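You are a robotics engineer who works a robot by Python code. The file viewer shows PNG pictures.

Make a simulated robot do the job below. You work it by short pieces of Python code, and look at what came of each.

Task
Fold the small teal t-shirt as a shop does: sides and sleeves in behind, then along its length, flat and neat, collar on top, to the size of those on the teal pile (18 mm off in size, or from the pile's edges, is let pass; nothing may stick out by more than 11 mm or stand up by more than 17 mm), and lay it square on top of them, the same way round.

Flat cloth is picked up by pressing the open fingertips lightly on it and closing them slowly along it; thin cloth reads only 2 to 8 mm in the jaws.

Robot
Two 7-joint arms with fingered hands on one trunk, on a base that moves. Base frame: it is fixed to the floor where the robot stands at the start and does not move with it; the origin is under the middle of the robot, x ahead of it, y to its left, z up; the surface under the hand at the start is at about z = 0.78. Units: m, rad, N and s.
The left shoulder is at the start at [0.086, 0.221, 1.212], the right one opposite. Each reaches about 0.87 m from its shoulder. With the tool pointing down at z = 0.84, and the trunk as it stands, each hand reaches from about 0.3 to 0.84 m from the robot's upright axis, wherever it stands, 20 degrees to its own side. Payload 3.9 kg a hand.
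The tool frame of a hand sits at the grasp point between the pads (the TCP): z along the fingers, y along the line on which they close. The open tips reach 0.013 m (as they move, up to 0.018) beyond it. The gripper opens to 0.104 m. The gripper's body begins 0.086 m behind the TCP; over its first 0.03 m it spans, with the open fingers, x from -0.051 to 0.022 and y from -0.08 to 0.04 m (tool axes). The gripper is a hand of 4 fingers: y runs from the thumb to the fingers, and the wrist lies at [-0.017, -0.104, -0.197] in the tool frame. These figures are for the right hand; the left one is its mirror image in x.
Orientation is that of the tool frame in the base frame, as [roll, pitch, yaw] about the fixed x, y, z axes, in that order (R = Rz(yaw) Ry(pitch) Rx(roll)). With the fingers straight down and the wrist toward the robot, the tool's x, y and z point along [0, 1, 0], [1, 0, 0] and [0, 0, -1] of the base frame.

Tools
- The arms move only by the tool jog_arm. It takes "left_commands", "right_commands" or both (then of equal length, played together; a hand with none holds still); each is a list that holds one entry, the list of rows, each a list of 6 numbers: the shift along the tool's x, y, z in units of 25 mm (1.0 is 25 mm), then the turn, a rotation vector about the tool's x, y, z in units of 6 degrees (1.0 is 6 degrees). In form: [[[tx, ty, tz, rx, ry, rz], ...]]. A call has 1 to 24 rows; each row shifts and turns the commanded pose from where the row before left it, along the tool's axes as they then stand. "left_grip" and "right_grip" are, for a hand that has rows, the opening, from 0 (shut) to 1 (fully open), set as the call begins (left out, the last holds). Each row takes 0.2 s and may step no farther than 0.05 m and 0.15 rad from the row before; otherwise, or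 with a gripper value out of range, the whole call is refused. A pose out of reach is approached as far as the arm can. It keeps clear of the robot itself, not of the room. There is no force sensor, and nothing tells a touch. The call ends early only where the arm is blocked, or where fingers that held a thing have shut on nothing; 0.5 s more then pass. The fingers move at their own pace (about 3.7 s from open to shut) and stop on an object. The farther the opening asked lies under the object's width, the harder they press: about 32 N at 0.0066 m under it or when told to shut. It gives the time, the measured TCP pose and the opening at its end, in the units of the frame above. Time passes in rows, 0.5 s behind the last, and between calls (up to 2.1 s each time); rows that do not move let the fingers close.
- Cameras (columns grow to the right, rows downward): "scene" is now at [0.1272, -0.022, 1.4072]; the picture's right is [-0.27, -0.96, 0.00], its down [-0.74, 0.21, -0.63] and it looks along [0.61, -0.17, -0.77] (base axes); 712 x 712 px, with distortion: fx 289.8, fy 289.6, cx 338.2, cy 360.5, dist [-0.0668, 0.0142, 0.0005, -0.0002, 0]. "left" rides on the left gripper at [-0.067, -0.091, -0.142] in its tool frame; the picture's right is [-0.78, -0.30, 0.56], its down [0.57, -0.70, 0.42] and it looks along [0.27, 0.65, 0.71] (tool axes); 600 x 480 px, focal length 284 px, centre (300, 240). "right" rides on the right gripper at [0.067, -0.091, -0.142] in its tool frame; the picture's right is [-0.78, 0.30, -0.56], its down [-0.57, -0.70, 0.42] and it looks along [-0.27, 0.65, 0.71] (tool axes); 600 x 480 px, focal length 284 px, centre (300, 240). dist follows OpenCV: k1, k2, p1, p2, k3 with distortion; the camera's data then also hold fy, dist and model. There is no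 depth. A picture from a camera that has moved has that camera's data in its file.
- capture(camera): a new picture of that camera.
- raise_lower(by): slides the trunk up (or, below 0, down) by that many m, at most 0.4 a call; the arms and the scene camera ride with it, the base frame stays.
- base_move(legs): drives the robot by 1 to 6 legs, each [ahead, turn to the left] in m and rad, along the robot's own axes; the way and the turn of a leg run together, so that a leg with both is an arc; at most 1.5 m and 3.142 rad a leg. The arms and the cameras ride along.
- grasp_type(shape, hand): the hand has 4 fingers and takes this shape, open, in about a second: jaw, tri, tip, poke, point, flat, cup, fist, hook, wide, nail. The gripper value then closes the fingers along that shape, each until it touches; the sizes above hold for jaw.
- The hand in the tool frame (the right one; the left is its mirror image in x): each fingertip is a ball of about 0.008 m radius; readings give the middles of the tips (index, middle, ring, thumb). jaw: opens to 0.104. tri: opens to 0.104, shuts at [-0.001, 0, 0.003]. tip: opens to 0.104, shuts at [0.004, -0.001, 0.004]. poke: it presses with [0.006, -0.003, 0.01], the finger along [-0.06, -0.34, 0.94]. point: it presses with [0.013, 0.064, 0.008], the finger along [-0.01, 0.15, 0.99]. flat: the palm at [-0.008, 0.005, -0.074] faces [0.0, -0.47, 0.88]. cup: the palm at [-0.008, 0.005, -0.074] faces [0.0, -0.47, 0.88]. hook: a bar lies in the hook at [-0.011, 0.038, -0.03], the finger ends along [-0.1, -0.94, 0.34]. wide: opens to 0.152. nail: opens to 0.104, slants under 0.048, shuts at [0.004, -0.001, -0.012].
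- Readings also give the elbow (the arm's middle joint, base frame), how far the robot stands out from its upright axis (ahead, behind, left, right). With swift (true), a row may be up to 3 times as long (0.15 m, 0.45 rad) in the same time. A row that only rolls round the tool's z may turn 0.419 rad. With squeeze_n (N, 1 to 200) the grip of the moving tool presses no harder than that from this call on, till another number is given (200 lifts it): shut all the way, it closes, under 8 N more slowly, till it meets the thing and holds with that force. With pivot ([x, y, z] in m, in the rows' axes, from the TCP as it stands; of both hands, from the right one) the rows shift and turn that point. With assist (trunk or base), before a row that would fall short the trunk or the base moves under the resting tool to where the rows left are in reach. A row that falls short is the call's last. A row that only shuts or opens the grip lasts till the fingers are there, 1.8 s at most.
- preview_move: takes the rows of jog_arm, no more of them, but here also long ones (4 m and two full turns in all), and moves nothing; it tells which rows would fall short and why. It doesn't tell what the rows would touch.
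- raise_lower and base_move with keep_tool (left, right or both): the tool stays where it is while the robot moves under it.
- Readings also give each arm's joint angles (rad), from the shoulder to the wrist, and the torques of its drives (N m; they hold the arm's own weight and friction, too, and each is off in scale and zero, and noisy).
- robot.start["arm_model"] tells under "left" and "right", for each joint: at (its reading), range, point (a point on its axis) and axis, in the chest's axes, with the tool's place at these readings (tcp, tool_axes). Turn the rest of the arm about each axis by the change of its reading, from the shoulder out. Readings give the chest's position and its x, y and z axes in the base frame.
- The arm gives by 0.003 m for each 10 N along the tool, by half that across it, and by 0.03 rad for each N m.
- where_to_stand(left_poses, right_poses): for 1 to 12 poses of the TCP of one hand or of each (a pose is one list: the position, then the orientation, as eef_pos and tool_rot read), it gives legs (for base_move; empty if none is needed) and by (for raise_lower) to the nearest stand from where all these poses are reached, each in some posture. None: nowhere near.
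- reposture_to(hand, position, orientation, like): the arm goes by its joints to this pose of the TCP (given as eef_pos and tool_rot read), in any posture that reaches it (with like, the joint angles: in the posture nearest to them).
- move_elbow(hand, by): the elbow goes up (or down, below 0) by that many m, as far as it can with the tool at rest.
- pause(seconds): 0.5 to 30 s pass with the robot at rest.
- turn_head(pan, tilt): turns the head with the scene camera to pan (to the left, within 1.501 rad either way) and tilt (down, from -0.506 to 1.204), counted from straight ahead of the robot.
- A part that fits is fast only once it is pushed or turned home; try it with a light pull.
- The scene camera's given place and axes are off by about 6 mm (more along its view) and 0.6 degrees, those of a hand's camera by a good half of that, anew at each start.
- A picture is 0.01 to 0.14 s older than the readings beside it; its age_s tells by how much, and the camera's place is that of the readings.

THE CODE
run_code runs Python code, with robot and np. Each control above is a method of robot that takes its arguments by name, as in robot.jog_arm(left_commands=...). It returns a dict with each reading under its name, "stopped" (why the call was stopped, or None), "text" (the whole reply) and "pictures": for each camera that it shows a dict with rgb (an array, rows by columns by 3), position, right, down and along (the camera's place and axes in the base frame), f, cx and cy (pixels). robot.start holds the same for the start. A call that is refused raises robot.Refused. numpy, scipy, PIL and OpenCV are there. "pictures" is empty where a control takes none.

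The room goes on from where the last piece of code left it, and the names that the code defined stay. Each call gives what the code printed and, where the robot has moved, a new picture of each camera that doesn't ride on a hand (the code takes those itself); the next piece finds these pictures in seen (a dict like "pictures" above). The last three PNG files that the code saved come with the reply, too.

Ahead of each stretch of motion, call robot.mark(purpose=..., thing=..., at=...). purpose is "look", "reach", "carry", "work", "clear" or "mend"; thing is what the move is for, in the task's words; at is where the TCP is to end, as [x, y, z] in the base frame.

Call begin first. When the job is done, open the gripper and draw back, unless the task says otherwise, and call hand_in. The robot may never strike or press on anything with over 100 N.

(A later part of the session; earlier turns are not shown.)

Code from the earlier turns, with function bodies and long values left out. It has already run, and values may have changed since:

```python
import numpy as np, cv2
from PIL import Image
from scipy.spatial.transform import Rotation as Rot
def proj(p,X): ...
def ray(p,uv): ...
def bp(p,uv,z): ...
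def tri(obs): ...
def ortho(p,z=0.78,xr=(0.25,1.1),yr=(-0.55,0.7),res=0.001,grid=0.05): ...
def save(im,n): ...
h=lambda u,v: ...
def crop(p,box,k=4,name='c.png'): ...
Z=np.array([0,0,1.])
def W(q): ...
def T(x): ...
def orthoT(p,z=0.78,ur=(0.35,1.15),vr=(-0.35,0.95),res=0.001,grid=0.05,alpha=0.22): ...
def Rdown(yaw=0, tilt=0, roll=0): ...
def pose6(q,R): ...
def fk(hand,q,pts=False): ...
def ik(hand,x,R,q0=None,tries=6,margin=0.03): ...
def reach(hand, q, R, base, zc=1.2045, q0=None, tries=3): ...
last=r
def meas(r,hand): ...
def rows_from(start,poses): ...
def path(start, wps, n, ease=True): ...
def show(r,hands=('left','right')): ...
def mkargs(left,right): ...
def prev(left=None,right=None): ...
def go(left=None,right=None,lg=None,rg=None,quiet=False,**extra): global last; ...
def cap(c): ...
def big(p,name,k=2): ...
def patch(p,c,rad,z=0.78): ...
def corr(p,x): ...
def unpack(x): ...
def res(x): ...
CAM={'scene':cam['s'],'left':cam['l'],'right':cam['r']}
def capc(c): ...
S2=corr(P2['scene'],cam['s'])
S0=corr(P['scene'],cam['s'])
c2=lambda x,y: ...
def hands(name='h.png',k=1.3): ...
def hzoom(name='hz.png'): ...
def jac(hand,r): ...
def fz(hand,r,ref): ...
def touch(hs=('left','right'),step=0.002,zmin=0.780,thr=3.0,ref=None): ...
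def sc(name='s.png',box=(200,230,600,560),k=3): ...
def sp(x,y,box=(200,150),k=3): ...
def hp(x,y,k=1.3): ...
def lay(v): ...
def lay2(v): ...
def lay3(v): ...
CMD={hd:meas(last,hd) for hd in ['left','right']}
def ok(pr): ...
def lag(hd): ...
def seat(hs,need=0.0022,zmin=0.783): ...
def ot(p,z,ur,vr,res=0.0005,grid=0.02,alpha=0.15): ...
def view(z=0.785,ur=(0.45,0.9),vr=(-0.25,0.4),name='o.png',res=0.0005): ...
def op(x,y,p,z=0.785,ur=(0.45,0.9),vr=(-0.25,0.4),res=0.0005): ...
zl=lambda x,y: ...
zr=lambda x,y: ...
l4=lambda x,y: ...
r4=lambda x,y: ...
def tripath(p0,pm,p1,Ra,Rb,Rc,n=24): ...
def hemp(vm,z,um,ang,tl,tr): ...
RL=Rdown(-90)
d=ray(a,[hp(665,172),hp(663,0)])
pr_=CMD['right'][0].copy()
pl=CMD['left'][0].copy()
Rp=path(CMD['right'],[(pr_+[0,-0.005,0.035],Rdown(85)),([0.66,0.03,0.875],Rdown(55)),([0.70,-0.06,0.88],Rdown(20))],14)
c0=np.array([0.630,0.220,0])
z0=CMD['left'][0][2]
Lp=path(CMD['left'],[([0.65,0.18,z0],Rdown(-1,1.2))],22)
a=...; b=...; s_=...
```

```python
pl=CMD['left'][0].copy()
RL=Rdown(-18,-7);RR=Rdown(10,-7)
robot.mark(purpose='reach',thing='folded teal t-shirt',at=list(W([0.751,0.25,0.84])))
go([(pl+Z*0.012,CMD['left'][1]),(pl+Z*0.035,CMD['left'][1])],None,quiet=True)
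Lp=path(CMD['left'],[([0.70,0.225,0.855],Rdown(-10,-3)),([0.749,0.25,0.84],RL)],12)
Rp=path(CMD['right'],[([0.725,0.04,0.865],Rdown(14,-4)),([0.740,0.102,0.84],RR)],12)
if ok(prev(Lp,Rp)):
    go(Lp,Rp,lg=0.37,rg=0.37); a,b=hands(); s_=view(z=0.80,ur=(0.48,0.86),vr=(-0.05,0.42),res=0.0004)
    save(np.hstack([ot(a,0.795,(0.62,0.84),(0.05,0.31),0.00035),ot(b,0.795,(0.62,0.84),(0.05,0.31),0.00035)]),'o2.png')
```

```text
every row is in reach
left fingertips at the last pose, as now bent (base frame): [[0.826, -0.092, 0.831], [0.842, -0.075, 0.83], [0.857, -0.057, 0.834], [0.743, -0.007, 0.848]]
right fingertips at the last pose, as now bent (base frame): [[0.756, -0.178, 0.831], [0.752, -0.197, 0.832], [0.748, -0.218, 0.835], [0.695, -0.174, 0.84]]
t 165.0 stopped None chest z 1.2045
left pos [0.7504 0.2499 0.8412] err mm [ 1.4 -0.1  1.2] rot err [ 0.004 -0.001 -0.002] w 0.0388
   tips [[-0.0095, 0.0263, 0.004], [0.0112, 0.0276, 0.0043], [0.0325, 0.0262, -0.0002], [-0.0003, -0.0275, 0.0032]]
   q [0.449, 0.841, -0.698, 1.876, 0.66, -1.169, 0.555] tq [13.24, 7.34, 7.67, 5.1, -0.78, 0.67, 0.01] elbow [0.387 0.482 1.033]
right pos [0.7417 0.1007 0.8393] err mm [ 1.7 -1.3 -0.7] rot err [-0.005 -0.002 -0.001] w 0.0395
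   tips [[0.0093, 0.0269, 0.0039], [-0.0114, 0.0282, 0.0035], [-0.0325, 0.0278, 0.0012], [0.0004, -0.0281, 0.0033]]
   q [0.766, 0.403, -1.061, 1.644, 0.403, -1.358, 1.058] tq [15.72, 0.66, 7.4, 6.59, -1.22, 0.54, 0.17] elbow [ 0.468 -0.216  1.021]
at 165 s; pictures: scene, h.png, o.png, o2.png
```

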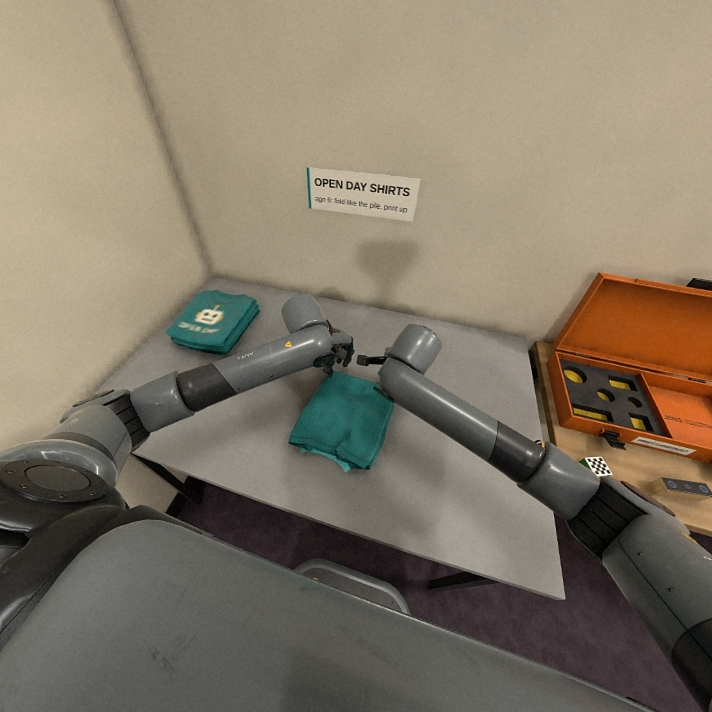

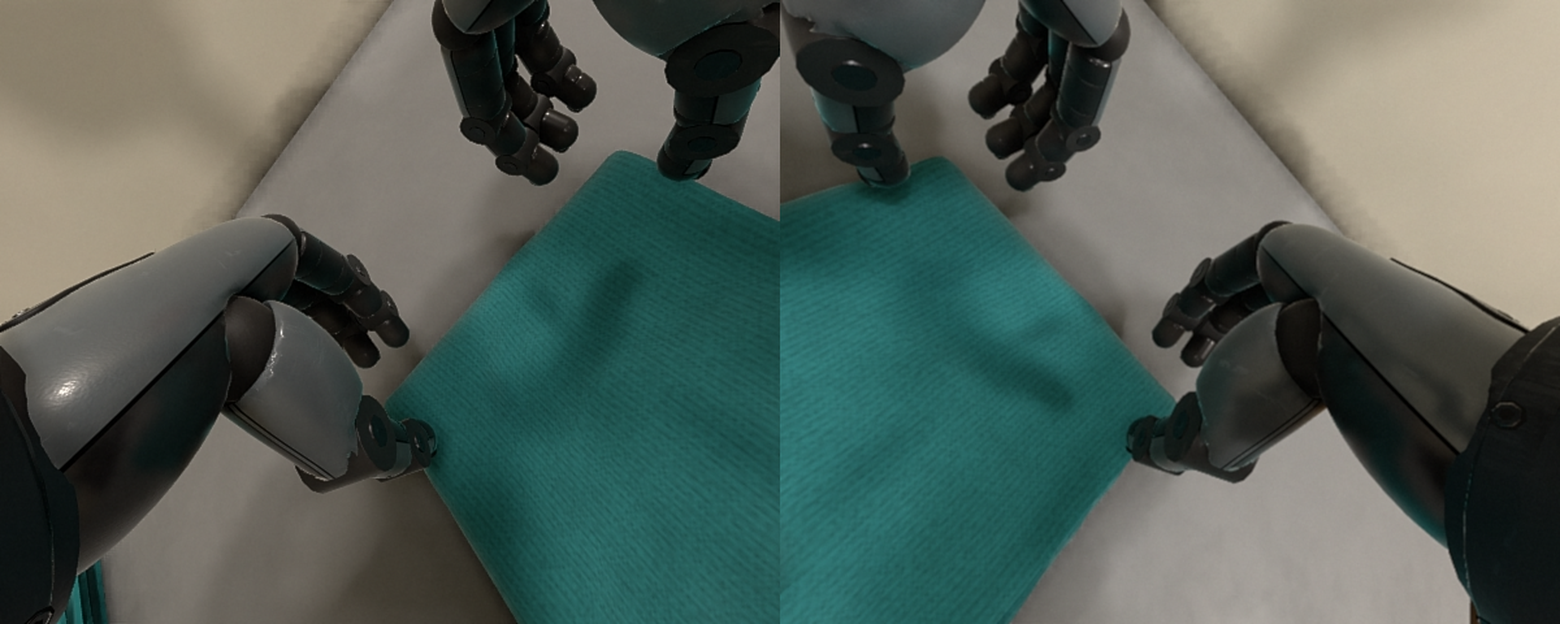

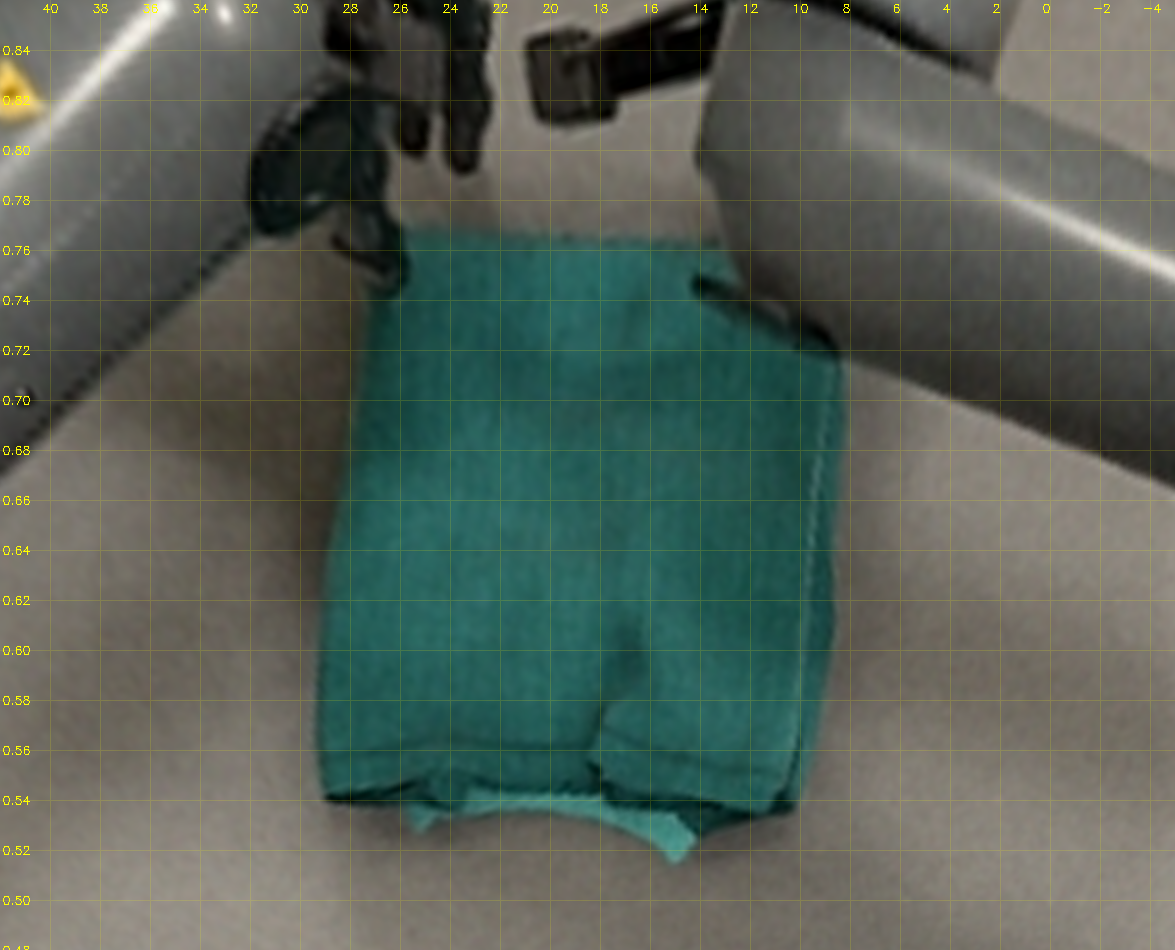

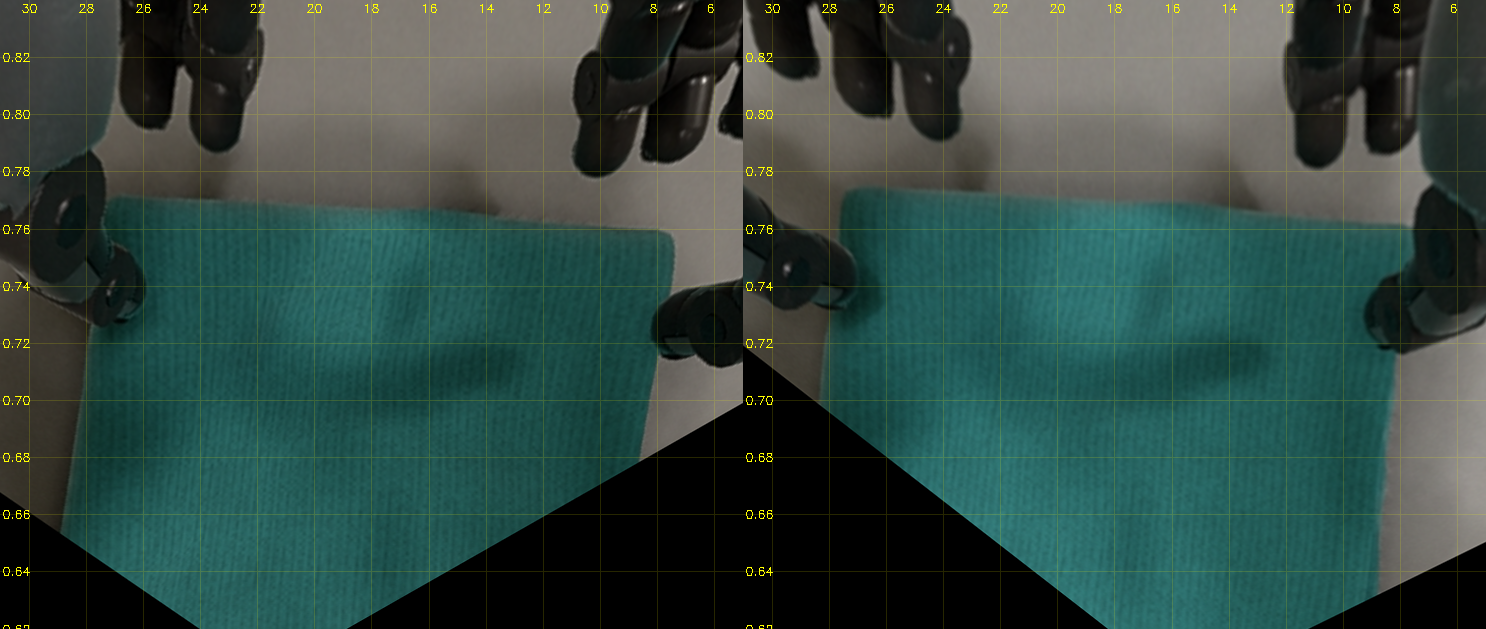

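```python
gl=np.array([0.750,0.244,0]);gr=np.array([0.740,0.108,0])
robot.mark(purpose='reach',thing='folded teal t-shirt',at=list(W(gl+Z*0.793)))
go(path(CMD['left'],[(gl+Z*0.815,RL),(gl+Z*0.793,RL)],7),path(CMD['right'],[(gr+Z*0.815,RR),(gr+Z*0.7935,RR)],7))
seat(['left','right'],need=0.002)
hands('h0.png')
robot.mark(purpose='work',thing='folded teal t-shirt',at=list(W(CMD['left'][0])))
go([CMD['left']]*2,[CMD['right']]*2,lg=0,rg=0); hands(); s_=view(z=0.80,ur=(0.48,0.86),vr=(-0.05,0.42),res=0.0004)
```

```text
t 166.8 stopped None chest z 1.2045
left pos [0.7515 0.243  0.7976] err mm [ 1.5 -1.   4.6] rot err [ 0.003 -0.003 -0.002] w 0.039
   tips [[-0.0095, 0.0263, 0.004], [0.0112, 0.0276, 0.0043], [0.0325, 0.0262, -0.0002], [0.0001, -0.0287, 0.0033]]
   q [0.428, 0.78, -0.752, 1.778, 0.588, -1.084, 0.55] tq [11.04, 5.41, 5.01, 3.94, -0.18, 0.12, -0.1] elbow [0.385 0.469 1.018]
right pos [0.7413 0.1069 0.7947] err mm [ 1.3 -1.1  1.2] rot err [-0.002 -0.004 -0.002] w 0.0396
   tips [[0.0093, 0.0269, 0.0039], [-0.0114, 0.0282, 0.0035], [-0.0325, 0.0278, 0.0012], [-0.0007, -0.0284, 0.0029]]
   q [0.745, 0.365, -1.122, 1.534, 0.36, -1.253, 1.084] tq [14.02, 0.19, 5.77, 5.72, -0.56, 0.29, 0.01] elbow [ 0.462 -0.207  1.012]
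{'left': (np.float64(0.793), np.float64(0.0051)), 'right': (np.float64(0.7915), np.float64(0.0031))}
t 170.2 stopped None chest z 1.2044
left pos [0.7509 0.2412 0.7985] err mm [ 0.9 -2.8  5.5] rot err [-0.    -0.004  0.   ] w 0.0
   tips [[-0.0069, 0.0011, 0.0043], [0.0117, 0.0019, 0.0049], [0.0295, 0.0005, 0.0], [0.0005, -0.0192, 0.0031]]
   q [0.429, 0.777, -0.752, 1.778, 0.588, -1.086, 0.553] tq [10.45, 7.45, 4.84, 2.9, -0.52, -0.12, -0.18] elbow [0.385 0.469 1.018]
right pos [0.7405 0.1084 0.7948] err mm [0.5 0.4 3.3] rot err [ 0.003 -0.003 -0.001] w 0.0
   tips [[0.0068, 0.0015, 0.0026], [-0.0111, 0.0023, 0.0041], [-0.029, 0.0006, 0.0007], [-0.001, -0.0206, 0.0024]]
   q [0.745, 0.363, -1.121, 1.532, 0.363, -1.248, 1.084] tq [12.23, 0.92, 4.7, 2.73, -0.51, -0.47, -0.08] elbow [ 0.462 -0.207  1.012]
at 171 s; pictures: scene, h0.png, h.png, o.png
```

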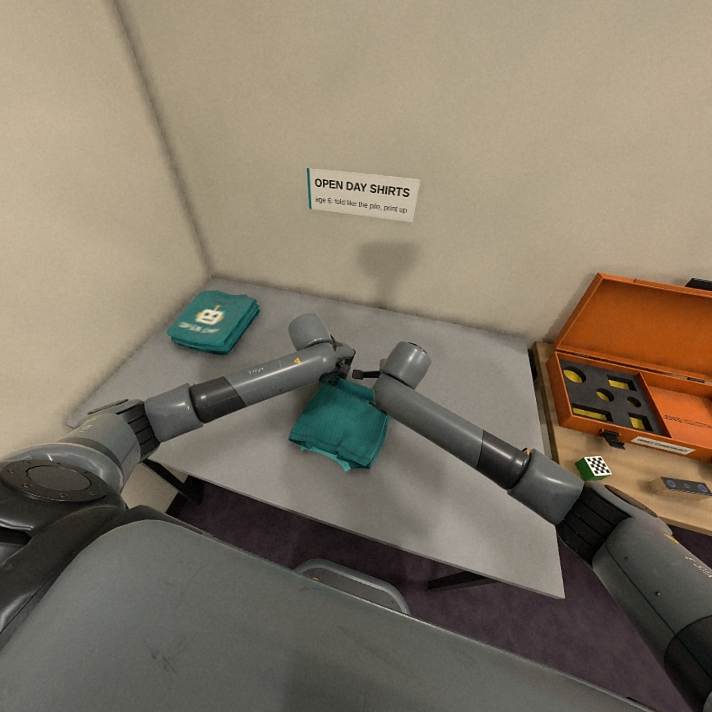

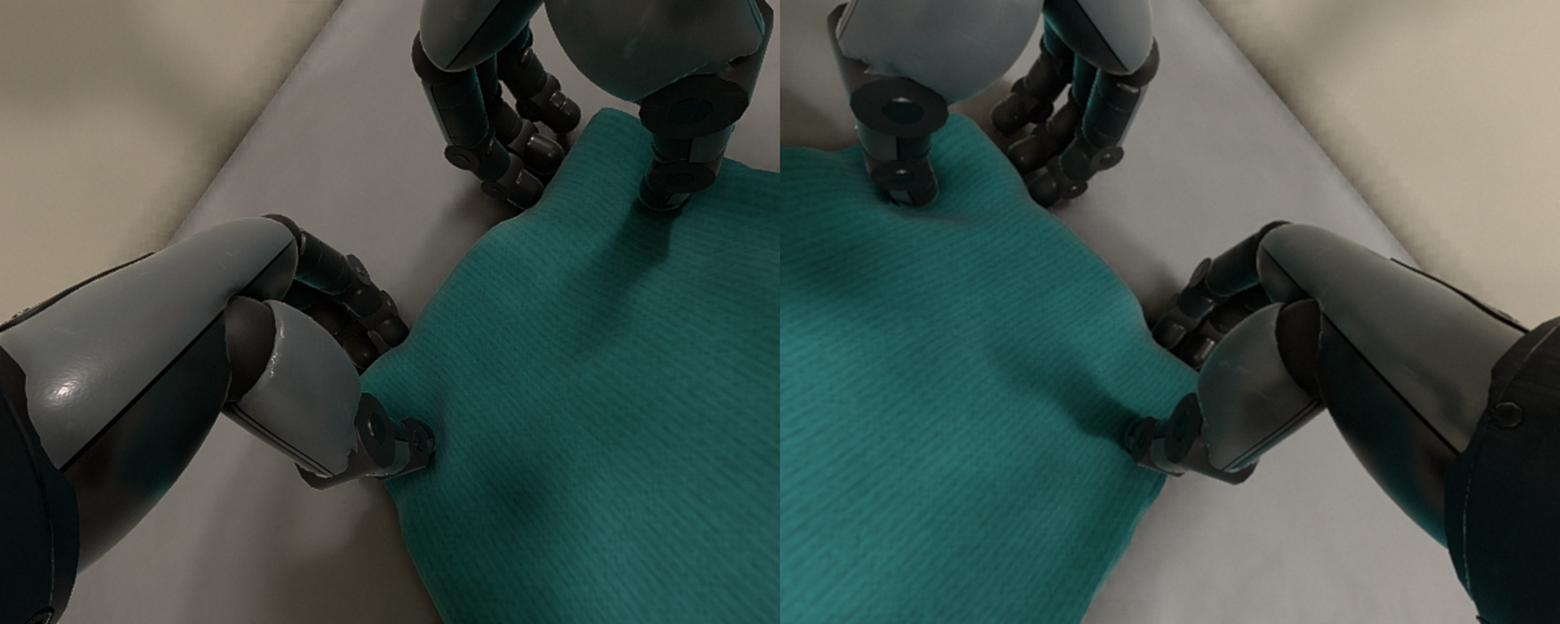

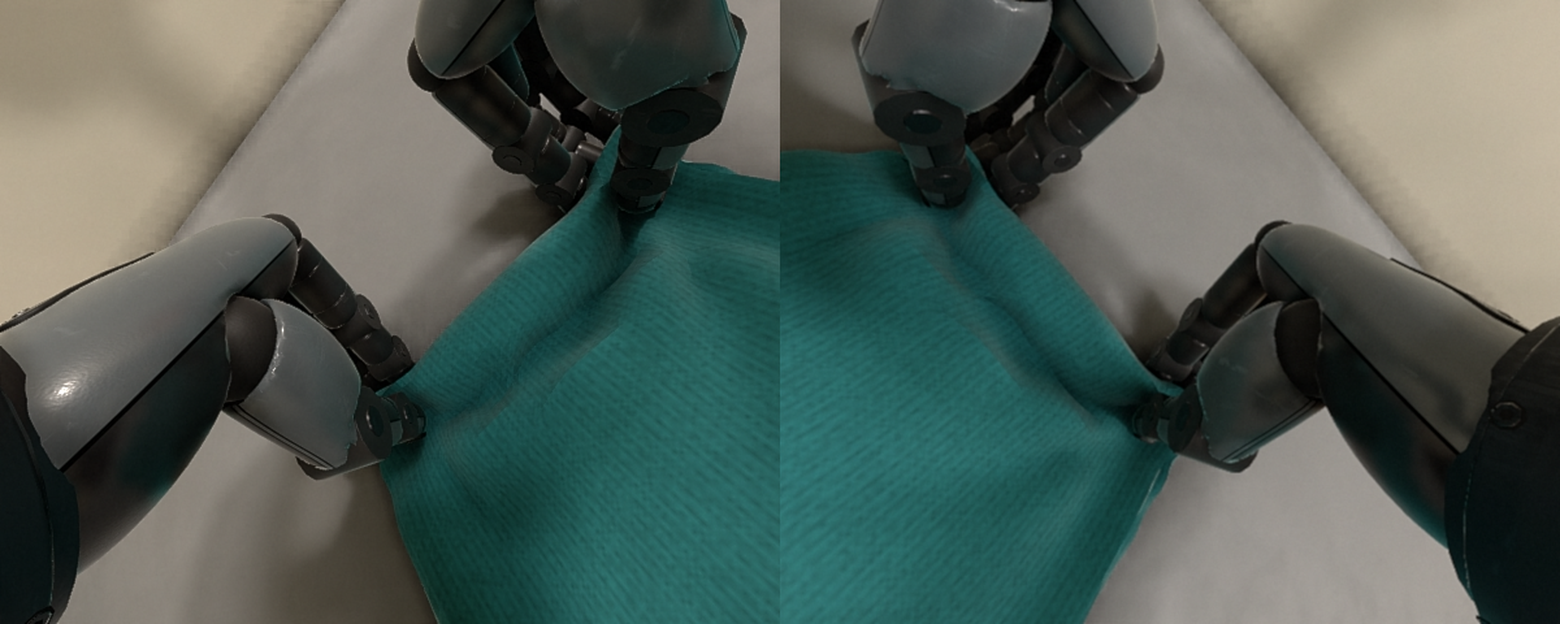

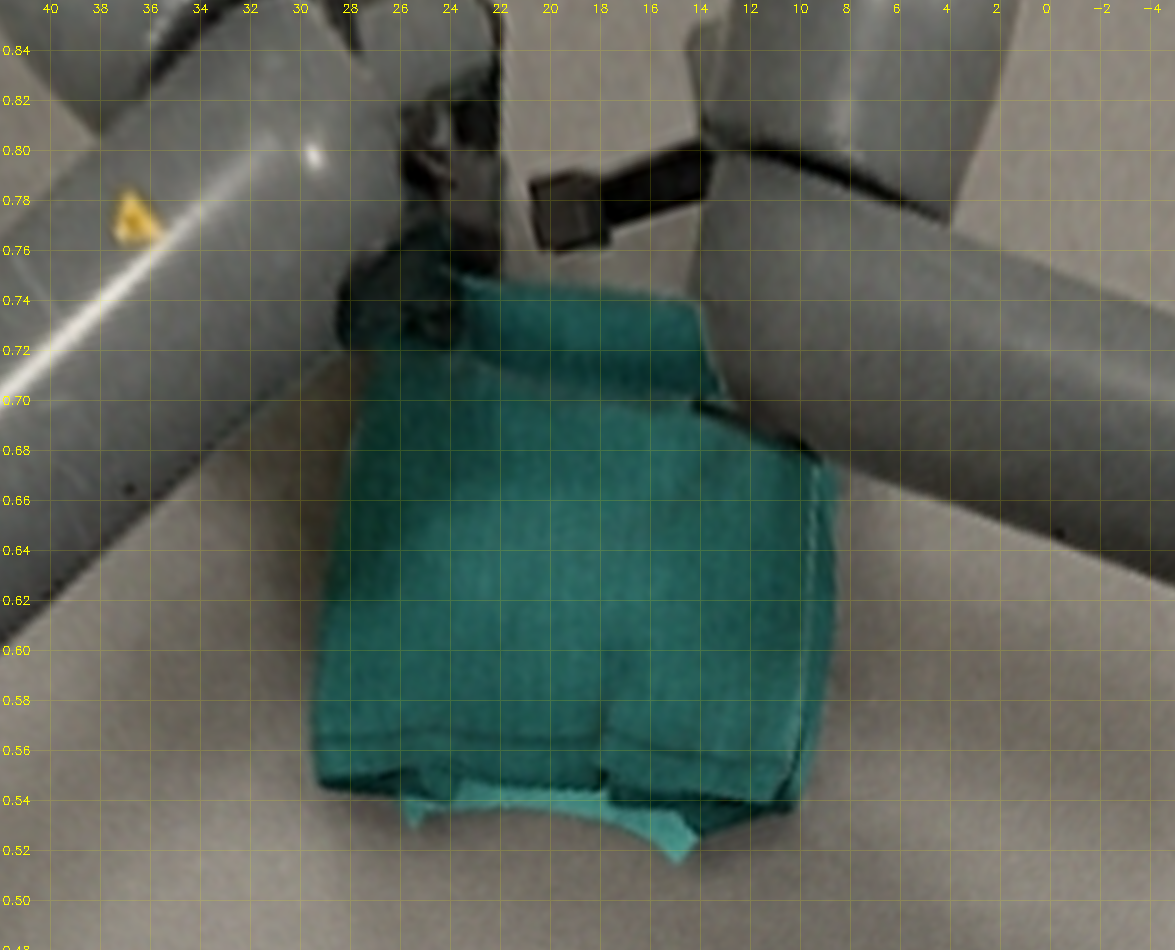

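```python
pl=CMD['left'][0].copy(); pr_=CMD['right'][0].copy()
Lp=path(CMD['left'],[(pl+[-0.003,0,0.03],RL),([pl[0]-0.03,pl[1]+0.003,0.90],Rdown(-18,-3))],9)
Rp=path(CMD['right'],[(pr_+[-0.003,0,0.03],RR),([pr_[0]-0.03,pr_[1]+0.001,0.90],Rdown(10,-3))],9)
robot.mark(purpose='carry',thing='folded teal t-shirt',at=list(W(Lp[-1][0])))
go(Lp,Rp); hands(); sc(box=(250,310,450,500),k=5);
```

```text
t 173.5 stopped None chest z 1.2035
left pos [0.7206 0.2457 0.9021] err mm [ 0.6 -1.3  2.1] rot err [ 0.001 -0.004  0.   ] w 0.0
   tips [[-0.0078, 0.0025, 0.0044], [0.0115, 0.003, 0.0049], [0.0295, 0.0005, 0.0], [-0.0004, -0.0181, 0.0023]]
   q [0.38, 0.946, -0.607, 2.121, 0.658, -1.232, 0.637] tq [12.3, 8.65, 7.86, 3.64, -1.01, 0.03, -0.19] elbow [0.365 0.507 1.047]
right pos [0.7106 0.1077 0.8997] err mm [ 0.6 -1.3 -0.3] rot err [-0.003  0.001 -0.004] w 0.0
   tips [[0.0067, 0.0015, 0.0039], [-0.0111, 0.0023, 0.0041], [-0.029, 0.0006, 0.0007], [-0.001, -0.0197, 0.0037]]
   q [0.766, 0.449, -1.038, 1.874, 0.363, -1.508, 1.122] tq [15.24, 1.02, 7.68, 5.36, -1.37, -0.46, -0.02] elbow [ 0.468 -0.229  1.025]
at 174 s; pictures: scene, h.png, s.png
```

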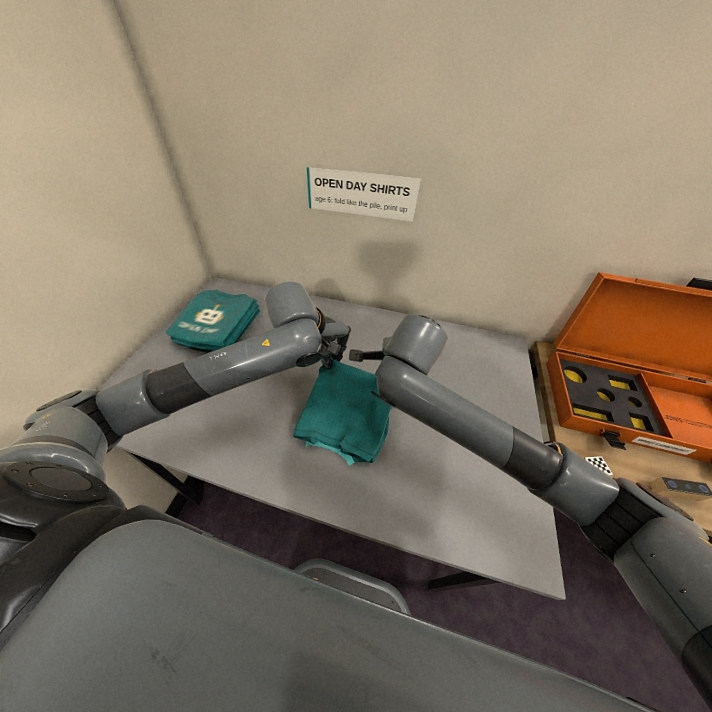

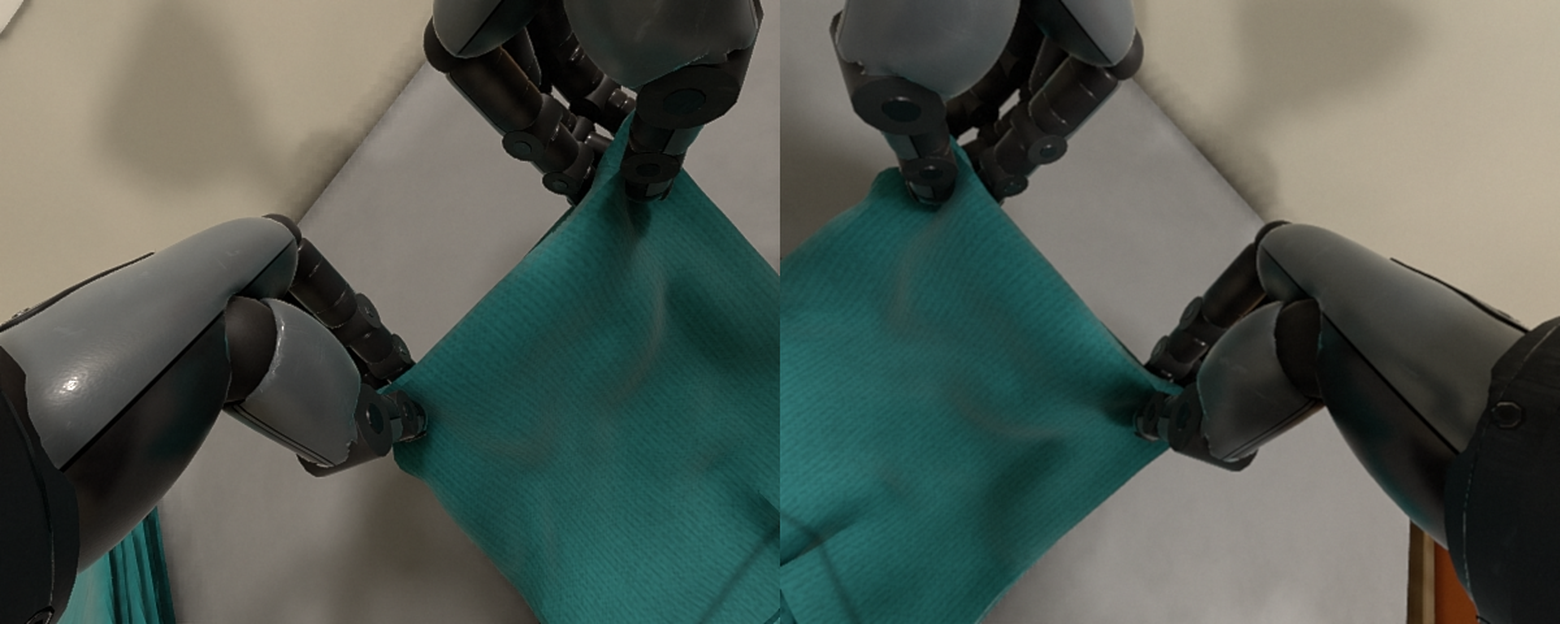

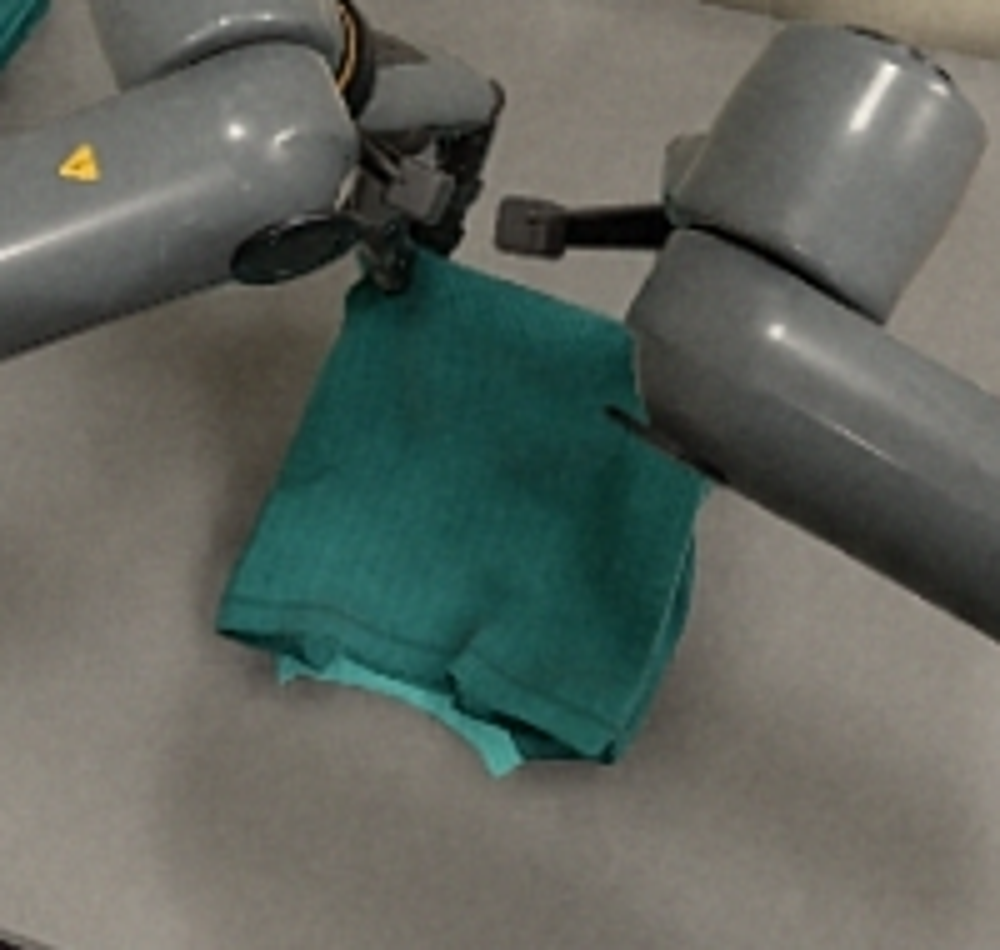

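```python
def pk(u,v,z,psi,tilt,yl=-14,yr=14,hw=0.0692):
    c,s=np.cos(np.radians(psi)),np.sin(np.radians(psi))
    return (np.array([u-hw*s,v+hw*c,z]),Rdown(psi+yl,tilt)),(np.array([u+hw*s,v-hw*c,z]),Rdown(psi+yr,tilt))
keys_=[pk(0.70,0.178,0.97,-4,3),pk(0.715,0.17,1.05,-3,12),pk(0.76,0.15,1.115,-2,20,-11,14)]
Lp=path(CMD['left'],[k[0] for k in keys_],16);Rp=path(CMD['right'],[k[1] for k in keys_],16)
if ok(prev(Lp,Rp)):
    robot.mark(purpose='carry',thing='folded teal t-shirt',at=list(W(Lp[-1][0])))
    go(Lp,Rp); hands(); sc(box=(220,200,470,480),k=4)
def elb(hand,q,base,zc=1.2045):
    Rb=Rot.from_euler('z',base[2],degrees=True).as_matrix(); return (Rb@fk(hand,q,True)[2].T).T+[base[0],base[1],zc]
for hd0,d,hd1 in [(40,0.22,35),(45,0.22,35),(45,0.25,30),(50,0.25,30),(45,0.22,25)]:
    base=(0.171+d*np.cos(np.radians(hd0)),0.068+d*np.sin(np.radians(hd0)),hd1); print(np.round(base,3))
    for kk in [pk(0.975,0.68,1.085,2,25,-2,20),pk(0.86,0.68,0.96,2,32,-2,20),pk(0.745,0.68,0.86,2,40,-2,20)]:
        o=[]
        for hd,(q,R) in zip(['left','right'],kk):
            e,qq=reach(hd,q,R,base,q0=np.array(last[hd+'_joint angles'])); pts=elb(hd,qq,base)
            o.append(f"{hd} e {e:.3f} q {np.round(qq,1)} elbow {np.round(pts[3],2)} wrist {np.round(pts[5],2)}")
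        print('   ',' | '.join(o))
```

```text
every row is in reach
left fingertips at the last pose, as now bent (base frame): [[0.788, -0.087, 1.113], [0.799, -0.073, 1.113], [0.806, -0.056, 1.117], [0.776, -0.07, 1.107]]
right fingertips at the last pose, as now bent (base frame): [[0.737, -0.2, 1.111], [0.735, -0.218, 1.111], [0.73, -0.235, 1.114], [0.717, -0.204, 1.105]]
t 177.3 stopped None chest z 1.2045
left pos [0.763  0.218  1.1163] err mm [ 0.6 -1.2  1.3] rot err [ 0.004  0.003 -0.006] w 0.0
   tips [[-0.0074, 0.0035, 0.0042], [0.0111, 0.0038, 0.0065], [0.0295, 0.0005, 0.0], [0.001, -0.0169, 0.0034]]
   q [0.6, 0.958, -0.424, 2.276, 0.599, -1.337, 0.803] tq [12.69, 7.21, 7.69, 2.4, -1.16, 0.56, -0.07] elbow [0.414 0.503 1.086]
right pos [0.7582 0.0793 1.1135] err mm [ 0.6 -1.6 -1.5] rot err [-0.001  0.003 -0.001] w 0.0
   tips [[0.0067, 0.0021, 0.0036], [-0.0104, 0.0044, 0.0045], [-0.0298, 0.0022, 0.0009], [-0.0002, -0.0177, 0.0024]]
   q [0.935, 0.574, -0.803, 2.094, 0.326, -1.557, 1.031] tq [16.67, 1.93, 8.68, 2.86, -1.34, 0.33, -0.01] elbow [ 0.499 -0.253  1.084]
[ 0.34   0.209 35.   ]
    left e 0.000 q [ 1.2  0.5 -0.6  1.   1.1 -0.8 -0.1] elbow [0.47 0.65 1.14] wrist [0.79 0.77 1.22] | right e 0.000 q [ 1.1  0.4 -0.9  1.4  0.1 -1.4  1.3] elbow [0.79 0.2  1.12] wrist [0.82 0.53 1.22]
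    left e 0.000 q [ 0.6  0.8 -0.6  1.6  1.  -0.5  0. ] elbow [0.32 0.68 1.05] wrist [0.66 0.77 1.07] | right e 0.000 q [ 0.9  0.3 -1.2  1.5 -0.2 -1.5  1.6] elbow [0.75 0.18 1.04] wrist [0.69 0.52 1.07]
    left e 0.000 q [ 0.3  1.  -0.8  1.7  0.5  0.1  0.4] elbow [0.21 0.67 1.04] wrist [0.54 0.77 0.94] | right e 0.000 q [ 0.8  0.1 -1.5  1.4 -0.5 -1.6  1.9] elbow [0.7  0.21 1.01] wrist [0.56 0.52 0.94]
[ 0.327  0.224 35.   ]
    left e 0.000 q [ 1.2  0.5 -0.6  1.   1.1 -0.8 -0.1] elbow [0.47 0.66 1.14] wrist [0.79 0.77 1.22] | right e 0.000 q [ 1.1  0.5 -0.9  1.4  0.1 -1.4  1.2] elbow [0.78 0.2  1.11] wrist [0.82 0.53 1.22]
    left e 0.000 q [ 0.7  0.8 -0.7  1.6  0.9 -0.5  0.1] elbow [0.32 0.69 1.05] wrist [0.66 0.77 1.07] | right e 0.000 q [ 0.9  0.4 -1.2  1.6 -0.3 -1.5  1.6] elbow [0.74 0.18 1.04] wrist [0.69 0.52 1.07]
    left e 0.000 q [ 0.3  0.9 -0.7  1.7  0.6  0.   0.3] elbow [0.21 0.68 1.03] wrist [0.54 0.77 0.94] | right e 0.000 q [ 0.8  0.2 -1.5  1.4 -0.5 -1.6  1.9] elbow [0.69 0.2  1.  ] wrist [0.56 0.52 0.94]
[ 0.348  0.245 30.   ]
    left e 0.000 q [ 1.   0.6 -0.5  1.4  0.9 -0.8  0.1] elbow [0.47 0.7  1.11] wrist [0.79 0.77 1.22] | right e 0.000 q [ 1.1  0.4 -0.9  1.5  0.1 -1.4  1.2] elbow [0.79 0.2  1.11] wrist [0.82 0.53 1.22]
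    left e 0.000 q [ 0.5  0.9 -0.6  1.8  0.7 -0.4  0.3] elbow [0.32 0.72 1.05] wrist [0.66 0.77 1.07] | right e 0.000 q [ 0.9  0.3 -1.2  1.6 -0.3 -1.5  1.6] elbow [0.75 0.18 1.04] wrist [0.69 0.52 1.07]
    left e 0.000 q [ 0.   1.  -0.5  1.8  0.5  0.   0.4] elbow [0.21 0.68 1.03] wrist [0.54 0.77 0.94] | right e 0.000 q [ 0.8  0.1 -1.6  1.4 -0.5 -1.6  1.9] elbow [0.7  0.21 1.  ] wrist [0.56 0.52 0.94]
[ 0.332  0.26  30.   ]
    left e 0.000 q [ 1.   0.6 -0.6  1.3  0.9 -0.8  0.1] elbow [0.46 0.71 1.11] wrist [0.79 0.77 1.22] | right e 0.000 q [ 1.1  0.4 -0.9  1.5  0.1 -1.4  1.2] elbow [0.77 0.2  1.11] wrist [0.82 0.53 1.22]
    left e 0.000 q [ 0.5  0.9 -0.6  1.7  0.7 -0.5  0.3] elbow [0.32 0.73 1.04] wrist [0.66 0.77 1.07] | right e 0.000 q [ 0.9  0.4 -1.2  1.6 -0.3 -1.5  1.5] elbow [0.74 0.18 1.04] wrist [0.69 0.52 1.07]
    left e 0.000 q [ 0.   0.9 -0.5  1.8  0.4 -0.   0.3] elbow [0.2  0.69 1.01] wrist [0.54 0.77 0.94] | right e 0.000 q [ 0.8  0.2 -1.5  1.5 -0.5 -1.6  1.9] elbow [0.69 0.2  1.  ] wrist [0.56 0.52 0.94]
[ 0.327  0.224 25.   ]
    left e 0.000 q [ 1.   0.7 -0.5  1.3  1.  -0.8  0. ] elbow [0.47 0.69 1.12] wrist [0.79 0.77 1.22] | right e 0.000 q [ 1.3  0.3 -1.1  1.2  0.3 -1.2  1.3] elbow [0.75 0.19 1.15] wrist [0.82 0.53 1.22]
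    left e 0.000 q [ 0.4  1.  -0.5  1.7  0.8 -0.4  0.3] elbow [0.32 0.71 1.07] wrist [0.66 0.77 1.07] | right e 0.000 q [ 1.   0.2 -1.2  1.4 -0.2 -1.4  1.6] elbow [0.71 0.18 1.05] wrist [0.69 0.52 1.07]
    left e 0.000 q [-0.   1.  -0.4  1.8  0.5  0.1  0.4] elbow [0.21 0.68 1.04] wrist [0.54 0.77 0.94] | right e 0.000 q [ 0.9  0.  -1.6  1.2 -0.5 -1.5  1.9] elbow [0.66 0.19 1.01] wrist [0.56 0.52 0.94]
at 178 s; pictures: scene, h.png, s.png
```

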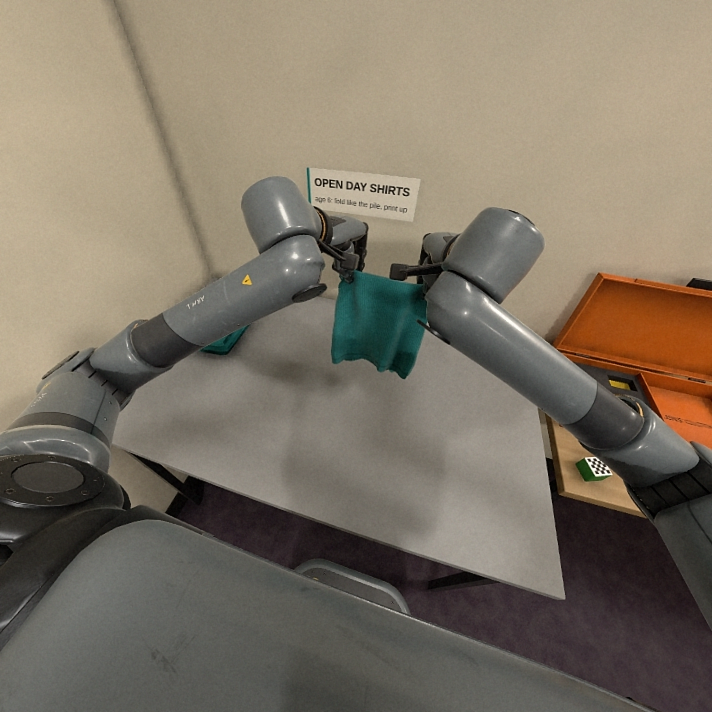

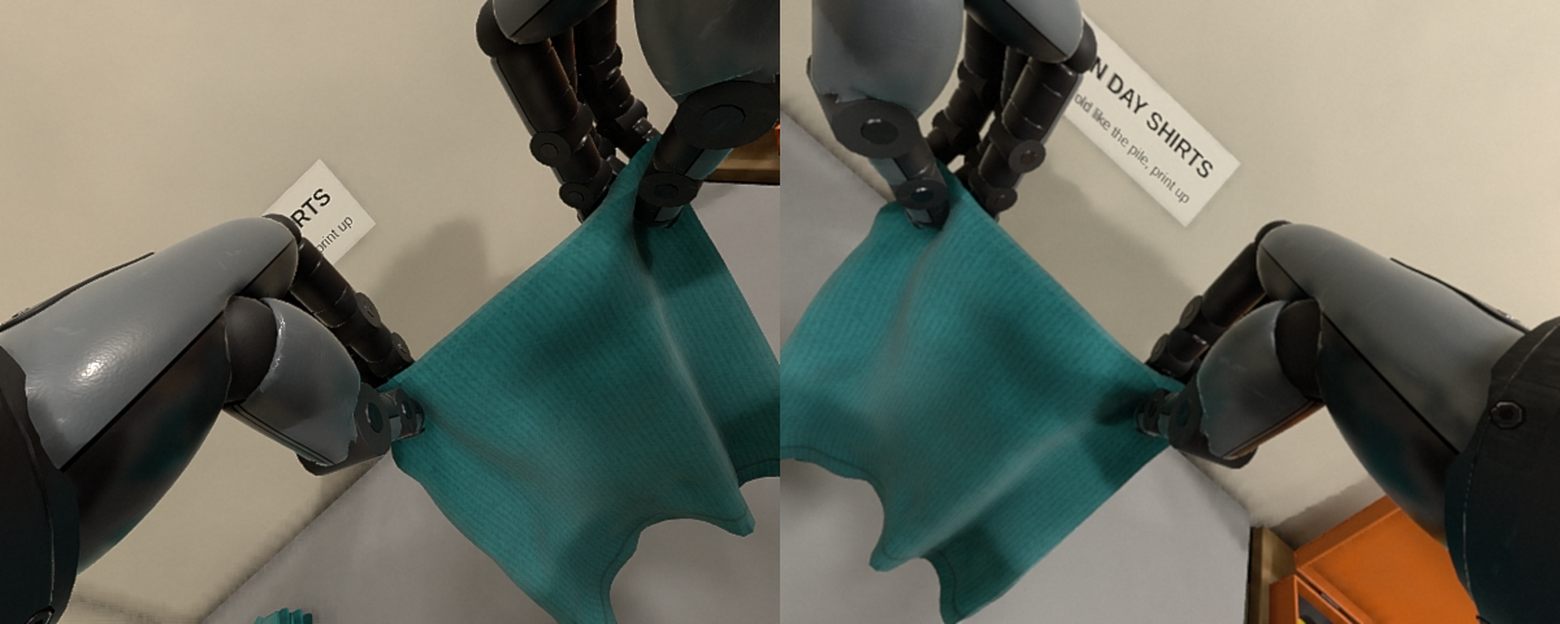

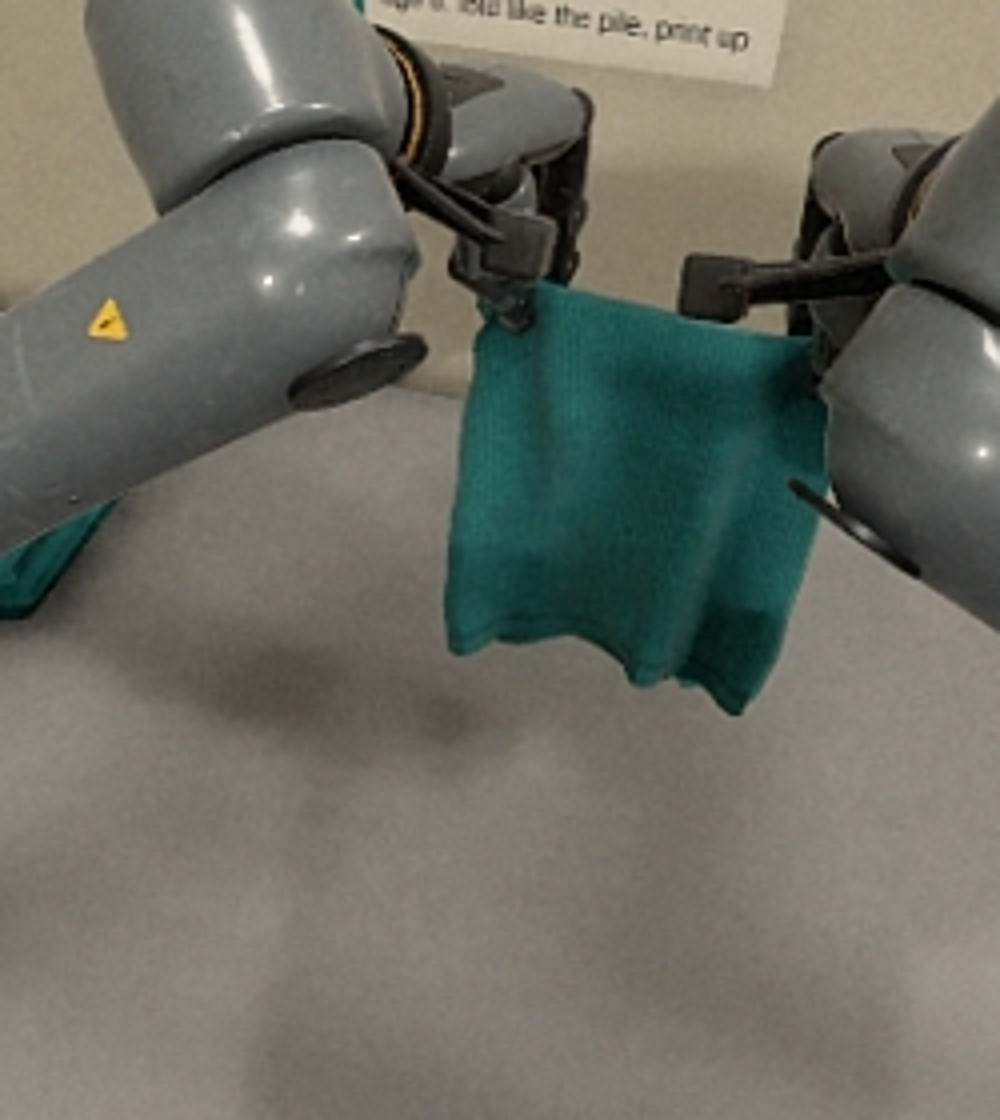

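```python
p=capc('scene'); im=Image.fromarray(p['rgb']); im.resize((1424,1424),Image.BICUBIC).save('s.png')
a,b=hands('h.png')
save(ot(p,0.838,(0.6,1.1),(0.45,0.9),0.0005),'o.png')
print(last['text'])
print(CAM)
```

```text
t: 177.3
left_eef_pos: [0.7895, -0.0796, 1.1163]
left_tool_rot: [2.796, -0.003, 0.959]
left_gripper_width: 0.0
left_shape: jaw
left_fingertips: [[-0.0074, 0.0035, 0.0042], [0.0111, 0.0038, 0.0065], [0.0295, 0.0005, 0.0], [0.001, -0.0169, 0.0034]]
left_joint angles: [0.6, 0.958, -0.424, 2.276, 0.599, -1.337, 0.803]
left_joint torques: [12.69, 7.21, 7.69, 2.4, -1.16, 0.56, -0.07]
left_elbow: [0.5701, 0.314, 1.086]
right_eef_pos: [0.7338, -0.2067, 1.1135]
right_tool_rot: [2.796, 0.0, 1.4]
right_gripper_width: 0.0
right_shape: jaw
right_fingertips: [[0.0067, 0.0021, 0.0036], [-0.0104, 0.0044, 0.0045], [-0.0298, 0.0022, 0.0009], [-0.0002, -0.0177, 0.0024]]
right_joint angles: [0.935, 0.574, -0.803, 2.094, 0.326, -1.557, 1.031]
right_joint torques: [16.67, 1.93, 8.68, 2.86, -1.34, 0.33, -0.01]
right_elbow: [0.3698, -0.4199, 1.0842]
left joints allow a turn about the tool's z of: [3.84, -0.698]
right joints allow a turn about the tool's z of: [0.698, -4.189]
trunk travel left (down, up): [-0.657, 0.283]
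robot x, y, heading: [0.1844, -0.0001, -0.38]
stands out: [0.62, 0.24, 0.51, 0.39]
chest position: [0.187, 0.0001, 1.2045]
chest axes: [[0.9271, -0.3748, -0.0003], [0.3748, 0.9271, -0.0001], [0.0003, -0.0001, 1.0]]
head pan, tilt: [0.3, 0.85]
{'scene': array([ 0.00044922, -0.00469362, -0.00951633, -0.00588942,  0.00432543,
        0.00312447]), 'left': array([2.85968945e-04, 4.14218187e-03, 4.39590819e-03, 1.73426005e-03,
       9.29465937e-05, 9.33646709e-04]), 'right': array([ 0.0074691 , -0.00381956,  0.00195811,  0.00125367, -0.00088482,
       -0.00503082])}
at 178 s; pictures: s.png, h.png, o.png
```

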